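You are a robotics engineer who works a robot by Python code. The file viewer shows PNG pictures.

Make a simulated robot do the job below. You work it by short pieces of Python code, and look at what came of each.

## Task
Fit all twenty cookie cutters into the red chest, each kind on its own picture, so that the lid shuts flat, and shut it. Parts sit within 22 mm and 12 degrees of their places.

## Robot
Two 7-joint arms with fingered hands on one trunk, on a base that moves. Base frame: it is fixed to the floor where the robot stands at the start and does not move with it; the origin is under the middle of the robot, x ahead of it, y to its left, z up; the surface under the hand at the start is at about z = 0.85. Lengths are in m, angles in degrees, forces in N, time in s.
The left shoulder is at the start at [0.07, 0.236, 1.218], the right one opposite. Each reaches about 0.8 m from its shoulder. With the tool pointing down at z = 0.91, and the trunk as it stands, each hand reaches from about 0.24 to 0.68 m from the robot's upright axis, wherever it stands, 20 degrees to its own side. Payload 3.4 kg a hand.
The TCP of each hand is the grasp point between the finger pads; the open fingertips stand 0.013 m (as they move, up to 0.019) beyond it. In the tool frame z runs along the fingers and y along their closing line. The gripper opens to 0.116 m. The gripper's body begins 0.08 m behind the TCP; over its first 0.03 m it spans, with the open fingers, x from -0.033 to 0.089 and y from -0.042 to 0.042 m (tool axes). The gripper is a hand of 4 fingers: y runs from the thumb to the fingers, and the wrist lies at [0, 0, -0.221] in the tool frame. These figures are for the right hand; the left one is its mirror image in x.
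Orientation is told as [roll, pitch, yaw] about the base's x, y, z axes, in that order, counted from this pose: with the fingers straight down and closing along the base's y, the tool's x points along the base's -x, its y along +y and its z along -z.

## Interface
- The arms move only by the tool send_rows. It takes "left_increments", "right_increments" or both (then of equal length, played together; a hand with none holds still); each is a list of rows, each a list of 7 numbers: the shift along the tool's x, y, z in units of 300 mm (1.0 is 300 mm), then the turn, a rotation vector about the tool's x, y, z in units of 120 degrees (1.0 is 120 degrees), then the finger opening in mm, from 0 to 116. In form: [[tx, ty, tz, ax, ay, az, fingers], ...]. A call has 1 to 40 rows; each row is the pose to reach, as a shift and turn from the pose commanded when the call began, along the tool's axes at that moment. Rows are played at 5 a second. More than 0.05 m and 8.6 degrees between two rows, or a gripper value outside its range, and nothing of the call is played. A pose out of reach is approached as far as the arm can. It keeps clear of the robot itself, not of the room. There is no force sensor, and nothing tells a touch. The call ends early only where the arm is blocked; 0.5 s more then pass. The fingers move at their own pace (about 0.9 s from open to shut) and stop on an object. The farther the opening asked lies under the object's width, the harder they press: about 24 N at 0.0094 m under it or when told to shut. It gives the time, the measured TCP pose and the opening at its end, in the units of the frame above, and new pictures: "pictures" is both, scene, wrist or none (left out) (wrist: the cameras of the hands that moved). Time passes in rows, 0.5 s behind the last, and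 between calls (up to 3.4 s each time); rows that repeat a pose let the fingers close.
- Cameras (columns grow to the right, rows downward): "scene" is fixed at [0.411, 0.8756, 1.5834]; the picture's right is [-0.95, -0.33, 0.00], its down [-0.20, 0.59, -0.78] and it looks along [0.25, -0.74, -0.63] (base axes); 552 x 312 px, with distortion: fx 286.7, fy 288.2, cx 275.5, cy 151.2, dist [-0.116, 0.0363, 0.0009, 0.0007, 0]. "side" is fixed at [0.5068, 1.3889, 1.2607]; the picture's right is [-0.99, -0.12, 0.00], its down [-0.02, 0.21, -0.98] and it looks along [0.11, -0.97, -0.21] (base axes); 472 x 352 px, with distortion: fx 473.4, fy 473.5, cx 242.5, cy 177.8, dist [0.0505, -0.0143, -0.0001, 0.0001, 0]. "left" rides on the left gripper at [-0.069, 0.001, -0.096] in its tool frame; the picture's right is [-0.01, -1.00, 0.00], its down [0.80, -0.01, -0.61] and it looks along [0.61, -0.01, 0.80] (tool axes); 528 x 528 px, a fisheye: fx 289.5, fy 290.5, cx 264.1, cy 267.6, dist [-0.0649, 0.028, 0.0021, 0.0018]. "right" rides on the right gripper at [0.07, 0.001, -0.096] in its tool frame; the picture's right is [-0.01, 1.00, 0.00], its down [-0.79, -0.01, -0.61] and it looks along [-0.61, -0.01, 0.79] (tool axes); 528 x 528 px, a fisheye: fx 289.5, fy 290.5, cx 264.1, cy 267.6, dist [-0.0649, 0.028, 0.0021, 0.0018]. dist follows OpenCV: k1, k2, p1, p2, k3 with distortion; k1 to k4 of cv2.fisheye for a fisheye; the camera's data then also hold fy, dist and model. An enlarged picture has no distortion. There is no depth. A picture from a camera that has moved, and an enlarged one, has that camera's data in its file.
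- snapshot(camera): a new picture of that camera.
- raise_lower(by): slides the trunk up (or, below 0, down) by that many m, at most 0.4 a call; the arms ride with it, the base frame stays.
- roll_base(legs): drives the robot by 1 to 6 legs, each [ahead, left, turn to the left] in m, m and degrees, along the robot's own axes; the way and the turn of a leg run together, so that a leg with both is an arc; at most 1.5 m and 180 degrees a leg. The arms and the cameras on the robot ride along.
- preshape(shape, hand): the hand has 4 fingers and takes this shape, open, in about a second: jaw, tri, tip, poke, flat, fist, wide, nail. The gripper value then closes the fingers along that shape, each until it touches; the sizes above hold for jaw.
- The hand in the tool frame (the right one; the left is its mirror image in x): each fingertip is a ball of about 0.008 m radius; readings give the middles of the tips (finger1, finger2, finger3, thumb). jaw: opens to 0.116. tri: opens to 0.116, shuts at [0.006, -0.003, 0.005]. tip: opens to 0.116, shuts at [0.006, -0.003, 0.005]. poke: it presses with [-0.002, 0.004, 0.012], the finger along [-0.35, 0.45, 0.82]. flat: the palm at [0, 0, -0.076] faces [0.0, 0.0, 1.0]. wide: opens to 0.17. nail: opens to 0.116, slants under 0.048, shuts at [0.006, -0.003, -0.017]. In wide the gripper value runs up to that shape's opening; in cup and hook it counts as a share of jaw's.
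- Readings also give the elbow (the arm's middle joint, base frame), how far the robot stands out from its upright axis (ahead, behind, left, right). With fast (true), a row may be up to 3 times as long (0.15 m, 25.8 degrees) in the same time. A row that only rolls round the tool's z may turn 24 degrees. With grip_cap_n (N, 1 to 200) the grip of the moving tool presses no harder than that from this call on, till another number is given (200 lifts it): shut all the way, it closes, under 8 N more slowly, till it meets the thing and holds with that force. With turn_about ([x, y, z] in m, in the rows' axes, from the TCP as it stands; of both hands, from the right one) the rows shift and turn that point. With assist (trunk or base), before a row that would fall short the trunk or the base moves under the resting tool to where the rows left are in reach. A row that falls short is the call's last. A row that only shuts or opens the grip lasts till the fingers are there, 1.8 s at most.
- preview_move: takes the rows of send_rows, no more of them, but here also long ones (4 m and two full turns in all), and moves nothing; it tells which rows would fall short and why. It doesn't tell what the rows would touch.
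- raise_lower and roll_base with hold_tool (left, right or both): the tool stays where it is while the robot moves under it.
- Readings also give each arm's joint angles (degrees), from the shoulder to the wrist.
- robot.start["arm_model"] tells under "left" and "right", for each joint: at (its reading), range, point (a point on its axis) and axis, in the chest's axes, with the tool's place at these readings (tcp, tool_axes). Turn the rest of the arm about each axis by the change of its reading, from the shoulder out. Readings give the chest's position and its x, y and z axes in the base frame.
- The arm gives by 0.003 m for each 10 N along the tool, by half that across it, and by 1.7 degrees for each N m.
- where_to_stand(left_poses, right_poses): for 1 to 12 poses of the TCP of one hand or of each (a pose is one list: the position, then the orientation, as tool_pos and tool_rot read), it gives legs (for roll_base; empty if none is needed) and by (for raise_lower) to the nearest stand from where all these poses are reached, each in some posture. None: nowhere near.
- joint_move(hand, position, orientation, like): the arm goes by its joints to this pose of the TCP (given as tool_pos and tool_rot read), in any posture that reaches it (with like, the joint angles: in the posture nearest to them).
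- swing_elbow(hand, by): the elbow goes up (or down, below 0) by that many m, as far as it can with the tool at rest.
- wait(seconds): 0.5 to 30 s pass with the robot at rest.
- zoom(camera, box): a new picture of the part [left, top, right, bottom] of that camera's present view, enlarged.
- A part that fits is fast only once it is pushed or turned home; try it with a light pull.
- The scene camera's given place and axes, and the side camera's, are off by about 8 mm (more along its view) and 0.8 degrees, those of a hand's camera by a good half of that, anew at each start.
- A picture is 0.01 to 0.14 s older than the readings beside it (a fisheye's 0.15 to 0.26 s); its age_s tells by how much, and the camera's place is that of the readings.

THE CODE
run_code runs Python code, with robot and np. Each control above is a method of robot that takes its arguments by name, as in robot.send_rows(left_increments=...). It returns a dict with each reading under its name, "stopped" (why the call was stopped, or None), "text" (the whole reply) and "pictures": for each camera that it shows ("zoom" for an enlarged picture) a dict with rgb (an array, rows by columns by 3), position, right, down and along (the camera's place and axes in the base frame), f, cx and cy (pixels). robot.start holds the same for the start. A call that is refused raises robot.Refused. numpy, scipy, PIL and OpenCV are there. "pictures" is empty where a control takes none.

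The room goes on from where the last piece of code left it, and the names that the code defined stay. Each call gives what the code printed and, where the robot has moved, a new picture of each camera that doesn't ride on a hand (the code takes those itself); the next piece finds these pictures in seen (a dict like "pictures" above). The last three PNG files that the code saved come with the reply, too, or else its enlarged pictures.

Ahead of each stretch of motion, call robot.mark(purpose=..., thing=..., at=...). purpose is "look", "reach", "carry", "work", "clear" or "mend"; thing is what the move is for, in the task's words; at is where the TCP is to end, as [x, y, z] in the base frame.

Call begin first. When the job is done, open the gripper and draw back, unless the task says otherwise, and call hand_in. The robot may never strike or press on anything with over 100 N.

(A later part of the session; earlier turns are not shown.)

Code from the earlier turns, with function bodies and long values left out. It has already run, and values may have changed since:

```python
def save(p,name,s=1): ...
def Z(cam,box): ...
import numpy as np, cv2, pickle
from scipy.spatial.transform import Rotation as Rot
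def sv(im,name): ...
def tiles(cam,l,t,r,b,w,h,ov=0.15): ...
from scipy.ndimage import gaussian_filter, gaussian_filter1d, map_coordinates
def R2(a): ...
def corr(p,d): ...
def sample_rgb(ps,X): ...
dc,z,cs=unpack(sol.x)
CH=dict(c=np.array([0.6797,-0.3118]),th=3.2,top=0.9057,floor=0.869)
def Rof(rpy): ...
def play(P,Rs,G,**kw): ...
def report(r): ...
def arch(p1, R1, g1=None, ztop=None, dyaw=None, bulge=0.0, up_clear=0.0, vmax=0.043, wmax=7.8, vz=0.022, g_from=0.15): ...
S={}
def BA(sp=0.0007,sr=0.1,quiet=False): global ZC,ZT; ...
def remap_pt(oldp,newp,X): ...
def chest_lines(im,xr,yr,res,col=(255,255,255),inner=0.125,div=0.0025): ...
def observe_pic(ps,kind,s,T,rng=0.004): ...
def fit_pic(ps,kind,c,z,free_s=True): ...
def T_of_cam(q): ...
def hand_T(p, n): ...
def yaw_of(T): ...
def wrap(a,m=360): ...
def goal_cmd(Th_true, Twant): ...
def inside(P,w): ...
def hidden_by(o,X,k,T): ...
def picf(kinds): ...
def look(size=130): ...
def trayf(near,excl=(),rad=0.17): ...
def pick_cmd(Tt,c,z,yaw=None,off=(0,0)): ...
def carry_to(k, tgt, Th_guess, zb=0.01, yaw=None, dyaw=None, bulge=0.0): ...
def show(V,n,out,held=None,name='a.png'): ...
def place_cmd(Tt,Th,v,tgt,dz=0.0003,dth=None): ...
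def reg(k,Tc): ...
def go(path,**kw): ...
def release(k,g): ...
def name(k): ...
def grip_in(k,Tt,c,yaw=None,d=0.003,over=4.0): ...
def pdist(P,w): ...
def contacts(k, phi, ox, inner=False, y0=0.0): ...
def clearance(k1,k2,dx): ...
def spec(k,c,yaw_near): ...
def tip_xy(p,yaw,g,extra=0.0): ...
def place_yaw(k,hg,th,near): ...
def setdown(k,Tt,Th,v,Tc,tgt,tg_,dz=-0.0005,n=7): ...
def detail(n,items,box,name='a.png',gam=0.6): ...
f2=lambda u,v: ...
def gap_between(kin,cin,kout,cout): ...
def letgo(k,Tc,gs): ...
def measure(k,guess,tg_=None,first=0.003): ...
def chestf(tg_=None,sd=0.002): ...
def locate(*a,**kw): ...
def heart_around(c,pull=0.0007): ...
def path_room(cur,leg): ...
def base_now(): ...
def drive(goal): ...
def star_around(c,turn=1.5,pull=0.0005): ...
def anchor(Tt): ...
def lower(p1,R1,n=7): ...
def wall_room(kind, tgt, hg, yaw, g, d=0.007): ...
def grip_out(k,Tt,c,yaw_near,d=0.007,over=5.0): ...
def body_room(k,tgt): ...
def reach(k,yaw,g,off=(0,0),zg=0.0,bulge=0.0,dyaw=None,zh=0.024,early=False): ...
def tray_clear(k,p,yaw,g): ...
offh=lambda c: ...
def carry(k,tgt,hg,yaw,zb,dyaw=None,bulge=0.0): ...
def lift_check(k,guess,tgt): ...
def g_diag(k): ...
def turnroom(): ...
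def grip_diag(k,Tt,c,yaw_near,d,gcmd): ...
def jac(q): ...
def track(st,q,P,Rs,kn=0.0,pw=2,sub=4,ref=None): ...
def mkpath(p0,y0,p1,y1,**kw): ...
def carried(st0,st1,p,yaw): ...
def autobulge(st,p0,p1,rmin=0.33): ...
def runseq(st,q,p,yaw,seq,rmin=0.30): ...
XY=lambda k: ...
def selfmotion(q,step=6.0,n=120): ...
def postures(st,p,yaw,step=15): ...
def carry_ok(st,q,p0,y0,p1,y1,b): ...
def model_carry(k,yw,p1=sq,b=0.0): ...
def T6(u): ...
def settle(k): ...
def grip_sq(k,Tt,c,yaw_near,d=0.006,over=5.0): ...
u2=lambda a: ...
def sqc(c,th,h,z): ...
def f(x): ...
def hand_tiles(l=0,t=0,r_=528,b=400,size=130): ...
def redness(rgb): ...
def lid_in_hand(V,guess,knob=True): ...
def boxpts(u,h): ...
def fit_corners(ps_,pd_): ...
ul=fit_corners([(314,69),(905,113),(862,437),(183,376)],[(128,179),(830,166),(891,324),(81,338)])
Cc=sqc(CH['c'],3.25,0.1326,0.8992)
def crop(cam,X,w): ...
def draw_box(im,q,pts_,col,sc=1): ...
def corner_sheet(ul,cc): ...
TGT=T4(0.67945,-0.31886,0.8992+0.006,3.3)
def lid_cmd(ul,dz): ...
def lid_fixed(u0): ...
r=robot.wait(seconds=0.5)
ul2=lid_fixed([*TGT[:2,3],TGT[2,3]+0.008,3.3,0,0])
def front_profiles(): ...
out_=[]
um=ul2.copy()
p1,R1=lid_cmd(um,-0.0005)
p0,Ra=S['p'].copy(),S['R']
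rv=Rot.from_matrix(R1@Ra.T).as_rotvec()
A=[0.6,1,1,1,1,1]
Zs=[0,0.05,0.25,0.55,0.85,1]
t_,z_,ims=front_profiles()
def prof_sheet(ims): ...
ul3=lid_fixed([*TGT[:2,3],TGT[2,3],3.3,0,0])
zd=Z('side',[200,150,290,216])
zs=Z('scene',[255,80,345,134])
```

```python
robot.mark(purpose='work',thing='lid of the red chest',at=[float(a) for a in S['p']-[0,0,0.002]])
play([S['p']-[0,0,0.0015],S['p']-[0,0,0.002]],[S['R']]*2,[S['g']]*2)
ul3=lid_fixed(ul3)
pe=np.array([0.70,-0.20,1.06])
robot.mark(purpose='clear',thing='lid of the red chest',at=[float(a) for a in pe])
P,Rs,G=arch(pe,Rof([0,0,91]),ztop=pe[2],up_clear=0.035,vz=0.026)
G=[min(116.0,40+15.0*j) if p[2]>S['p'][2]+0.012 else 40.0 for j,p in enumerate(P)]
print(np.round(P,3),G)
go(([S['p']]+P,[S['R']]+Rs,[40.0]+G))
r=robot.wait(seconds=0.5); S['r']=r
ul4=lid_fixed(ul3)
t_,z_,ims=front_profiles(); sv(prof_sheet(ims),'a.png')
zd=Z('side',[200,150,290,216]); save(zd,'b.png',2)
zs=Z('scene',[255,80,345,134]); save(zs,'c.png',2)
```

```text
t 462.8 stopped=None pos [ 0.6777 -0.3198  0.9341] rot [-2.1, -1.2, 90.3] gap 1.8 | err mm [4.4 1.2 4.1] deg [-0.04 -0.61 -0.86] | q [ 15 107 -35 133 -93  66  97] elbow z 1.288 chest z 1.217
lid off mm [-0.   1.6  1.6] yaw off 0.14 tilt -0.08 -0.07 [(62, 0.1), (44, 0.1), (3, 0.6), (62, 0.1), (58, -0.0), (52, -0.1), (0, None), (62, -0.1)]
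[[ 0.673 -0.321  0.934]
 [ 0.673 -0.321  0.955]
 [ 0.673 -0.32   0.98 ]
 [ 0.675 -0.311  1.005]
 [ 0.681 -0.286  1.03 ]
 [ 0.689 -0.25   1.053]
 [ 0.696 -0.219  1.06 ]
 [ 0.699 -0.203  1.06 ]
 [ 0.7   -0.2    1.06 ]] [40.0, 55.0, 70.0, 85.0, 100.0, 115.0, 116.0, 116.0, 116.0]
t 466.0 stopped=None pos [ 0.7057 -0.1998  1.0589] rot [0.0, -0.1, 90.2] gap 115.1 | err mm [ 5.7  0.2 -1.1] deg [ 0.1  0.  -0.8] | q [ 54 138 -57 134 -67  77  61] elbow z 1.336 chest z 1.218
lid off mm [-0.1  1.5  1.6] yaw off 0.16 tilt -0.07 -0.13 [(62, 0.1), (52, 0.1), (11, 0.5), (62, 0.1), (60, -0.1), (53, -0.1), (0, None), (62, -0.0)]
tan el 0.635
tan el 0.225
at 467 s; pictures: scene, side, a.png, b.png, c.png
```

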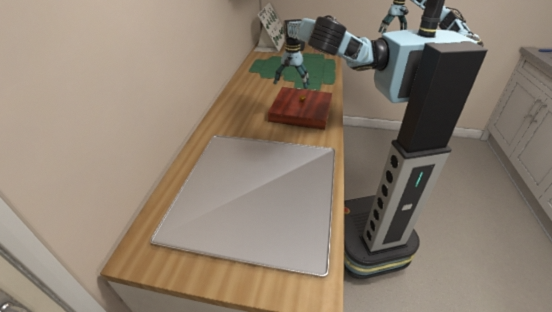

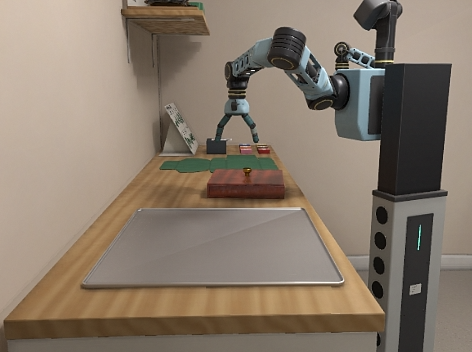

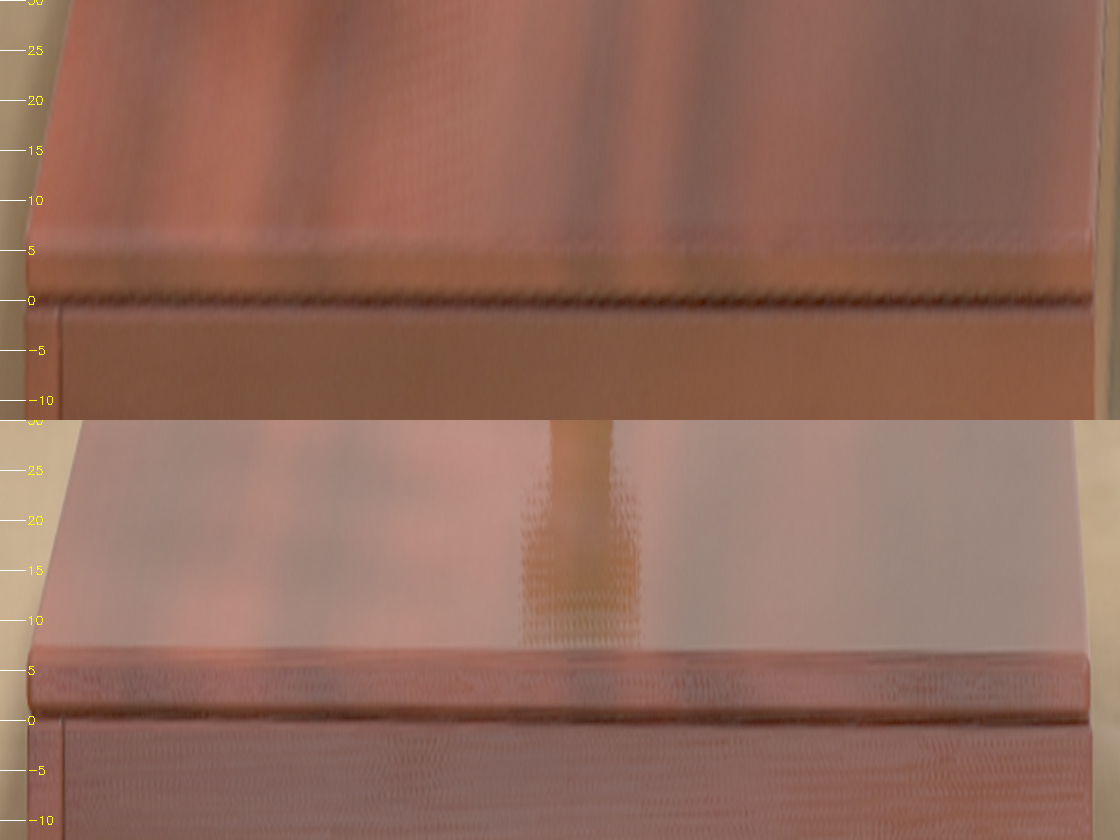

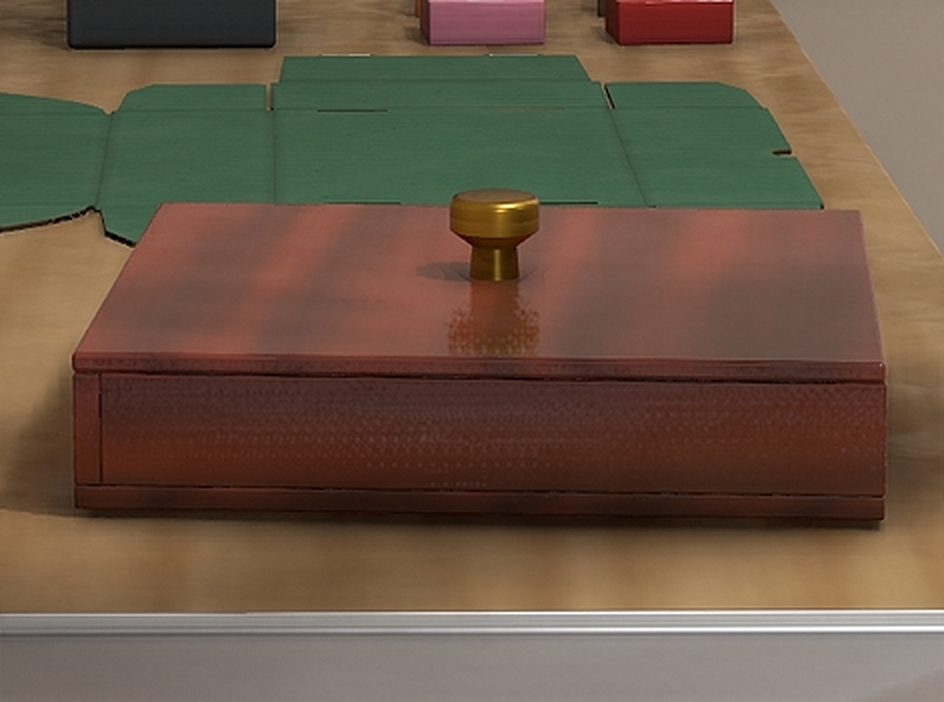

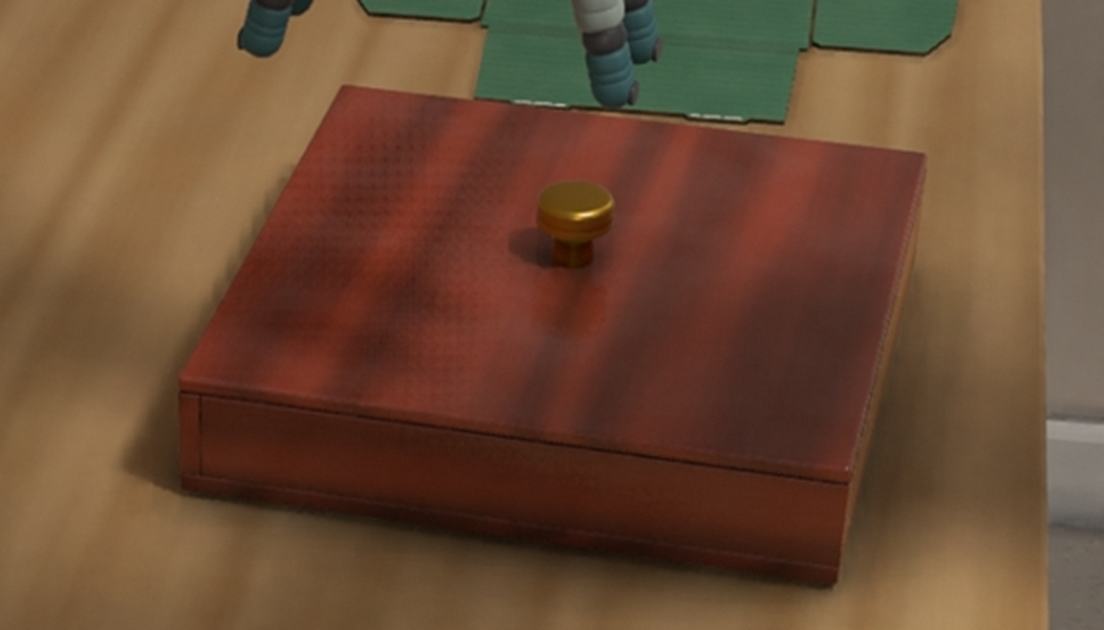

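```python
rows=[]
for cam in ('scene','side'):
    a=np.asarray(robot.start['pictures'][cam]['rgb']); b=robot.snapshot(camera=cam)['pictures'][cam]['rgb']
    sv(cv2.resize(np.hstack([a,b]).astype(np.uint8),None,fx=1.5,fy=1.5,interpolation=cv2.INTER_CUBIC),cam+'_cmp.png')
p=robot.snapshot(camera='left')['pictures']['left']; save(p,'c.png',1.5)
print(S['r']['text'][:700])
```

```text
time_s: 466.5
left_tool_pos: [0.7057, -0.1997, 1.059]
left_tool_rot: [0.0, -0.2, 90.2]
left_finger_gap: 0.1151
left_shape: jaw
left_fingertips: [[-0.0191, 0.0656, 0.0044], [0.0179, 0.0662, 0.0059], [0.0193, -0.0666, 0.0051], [-0.0188, -0.0658, 0.0036]]
left_joint angles: [54.5, 138.1, -57.4, 134.3, -66.8, 77.1, 61.3]
left_elbow: [0.5344, 0.0511, 1.3392]
right_tool_pos: [0.3085, -0.79, 1.1596]
right_tool_rot: [-0.2, 0.1, -60.0]
right_finger_gap: 0.1159
right_shape: jaw
right_fingertips: [[0.0182, 0.0668, 0.0052], [-0.0185, 0.0667, 0.0065], [-0.0192, -0.0665, 0.0053], [0.0196, -0.0662, 0.0046]]
right_joint angles: [96.1, 29.7, -68.3, 72.6, -92.4, 115.1, 133.4]
right_elbow: [0.0511, -0.6827, 1.
at 467 s; pictures: scene_cmp.png, side_cmp.png, c.png
```

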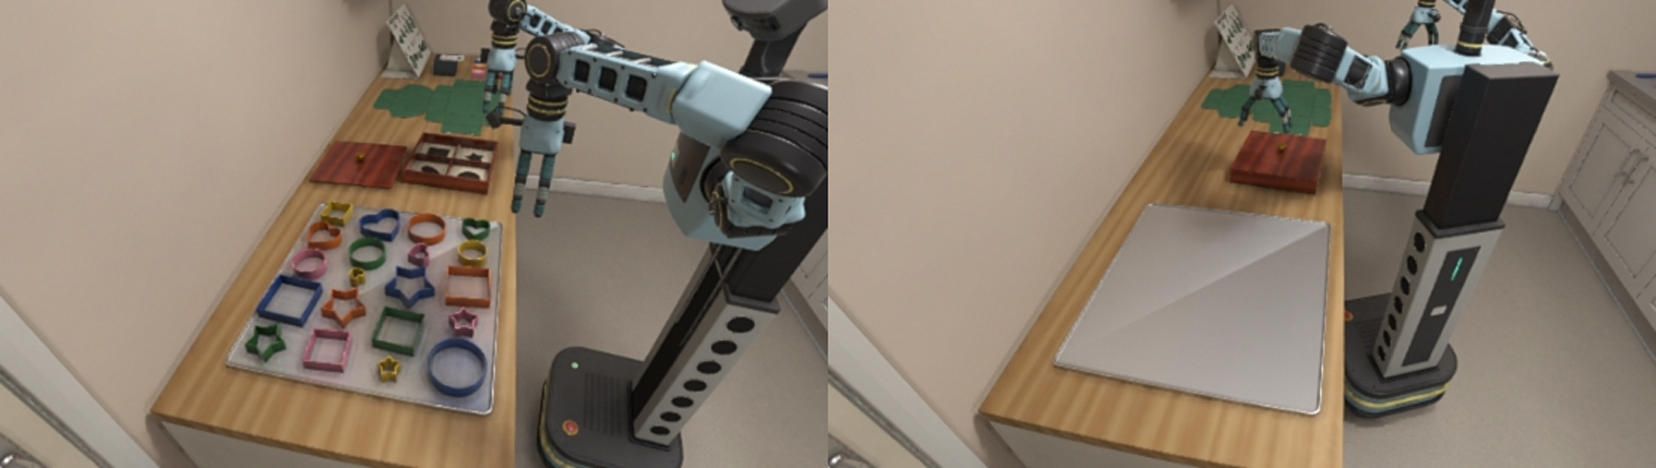

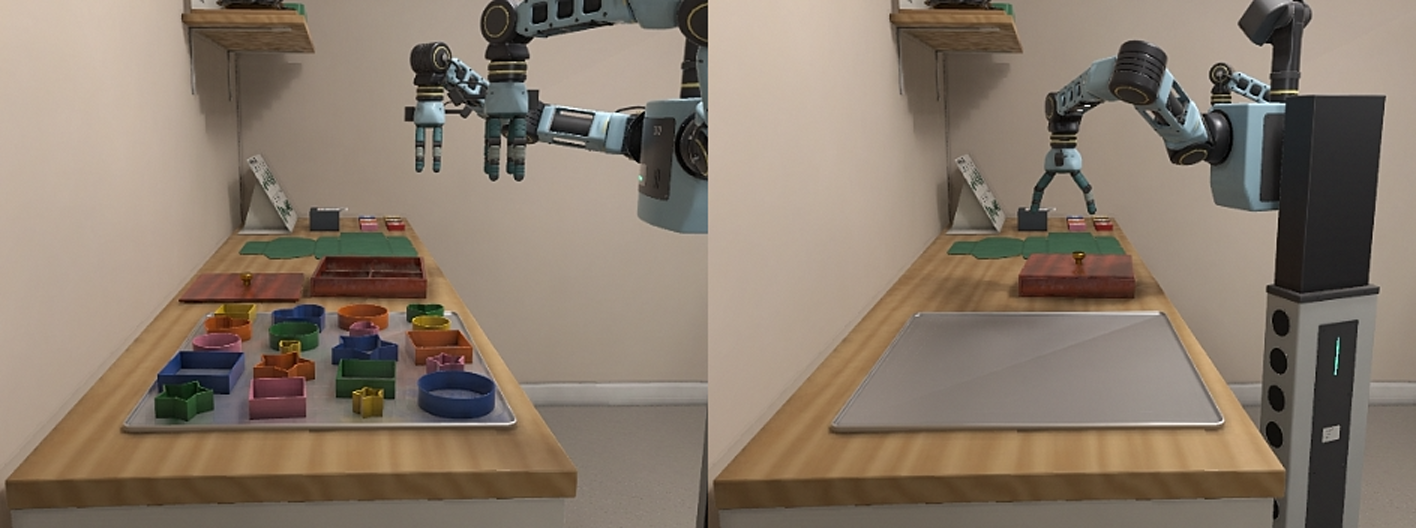

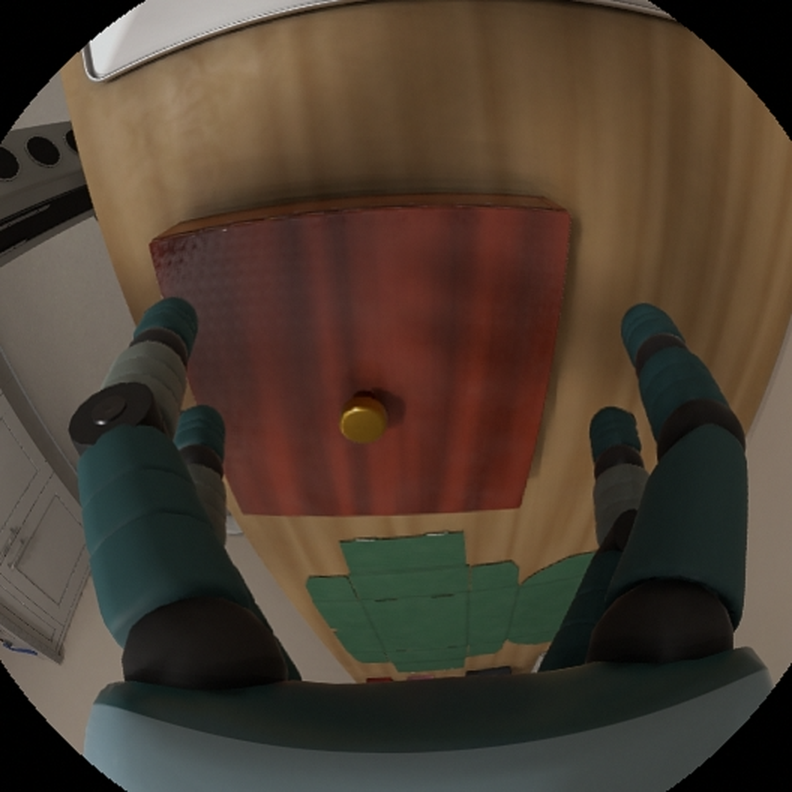

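Request:
hand_in()

```text
Handed in.
```

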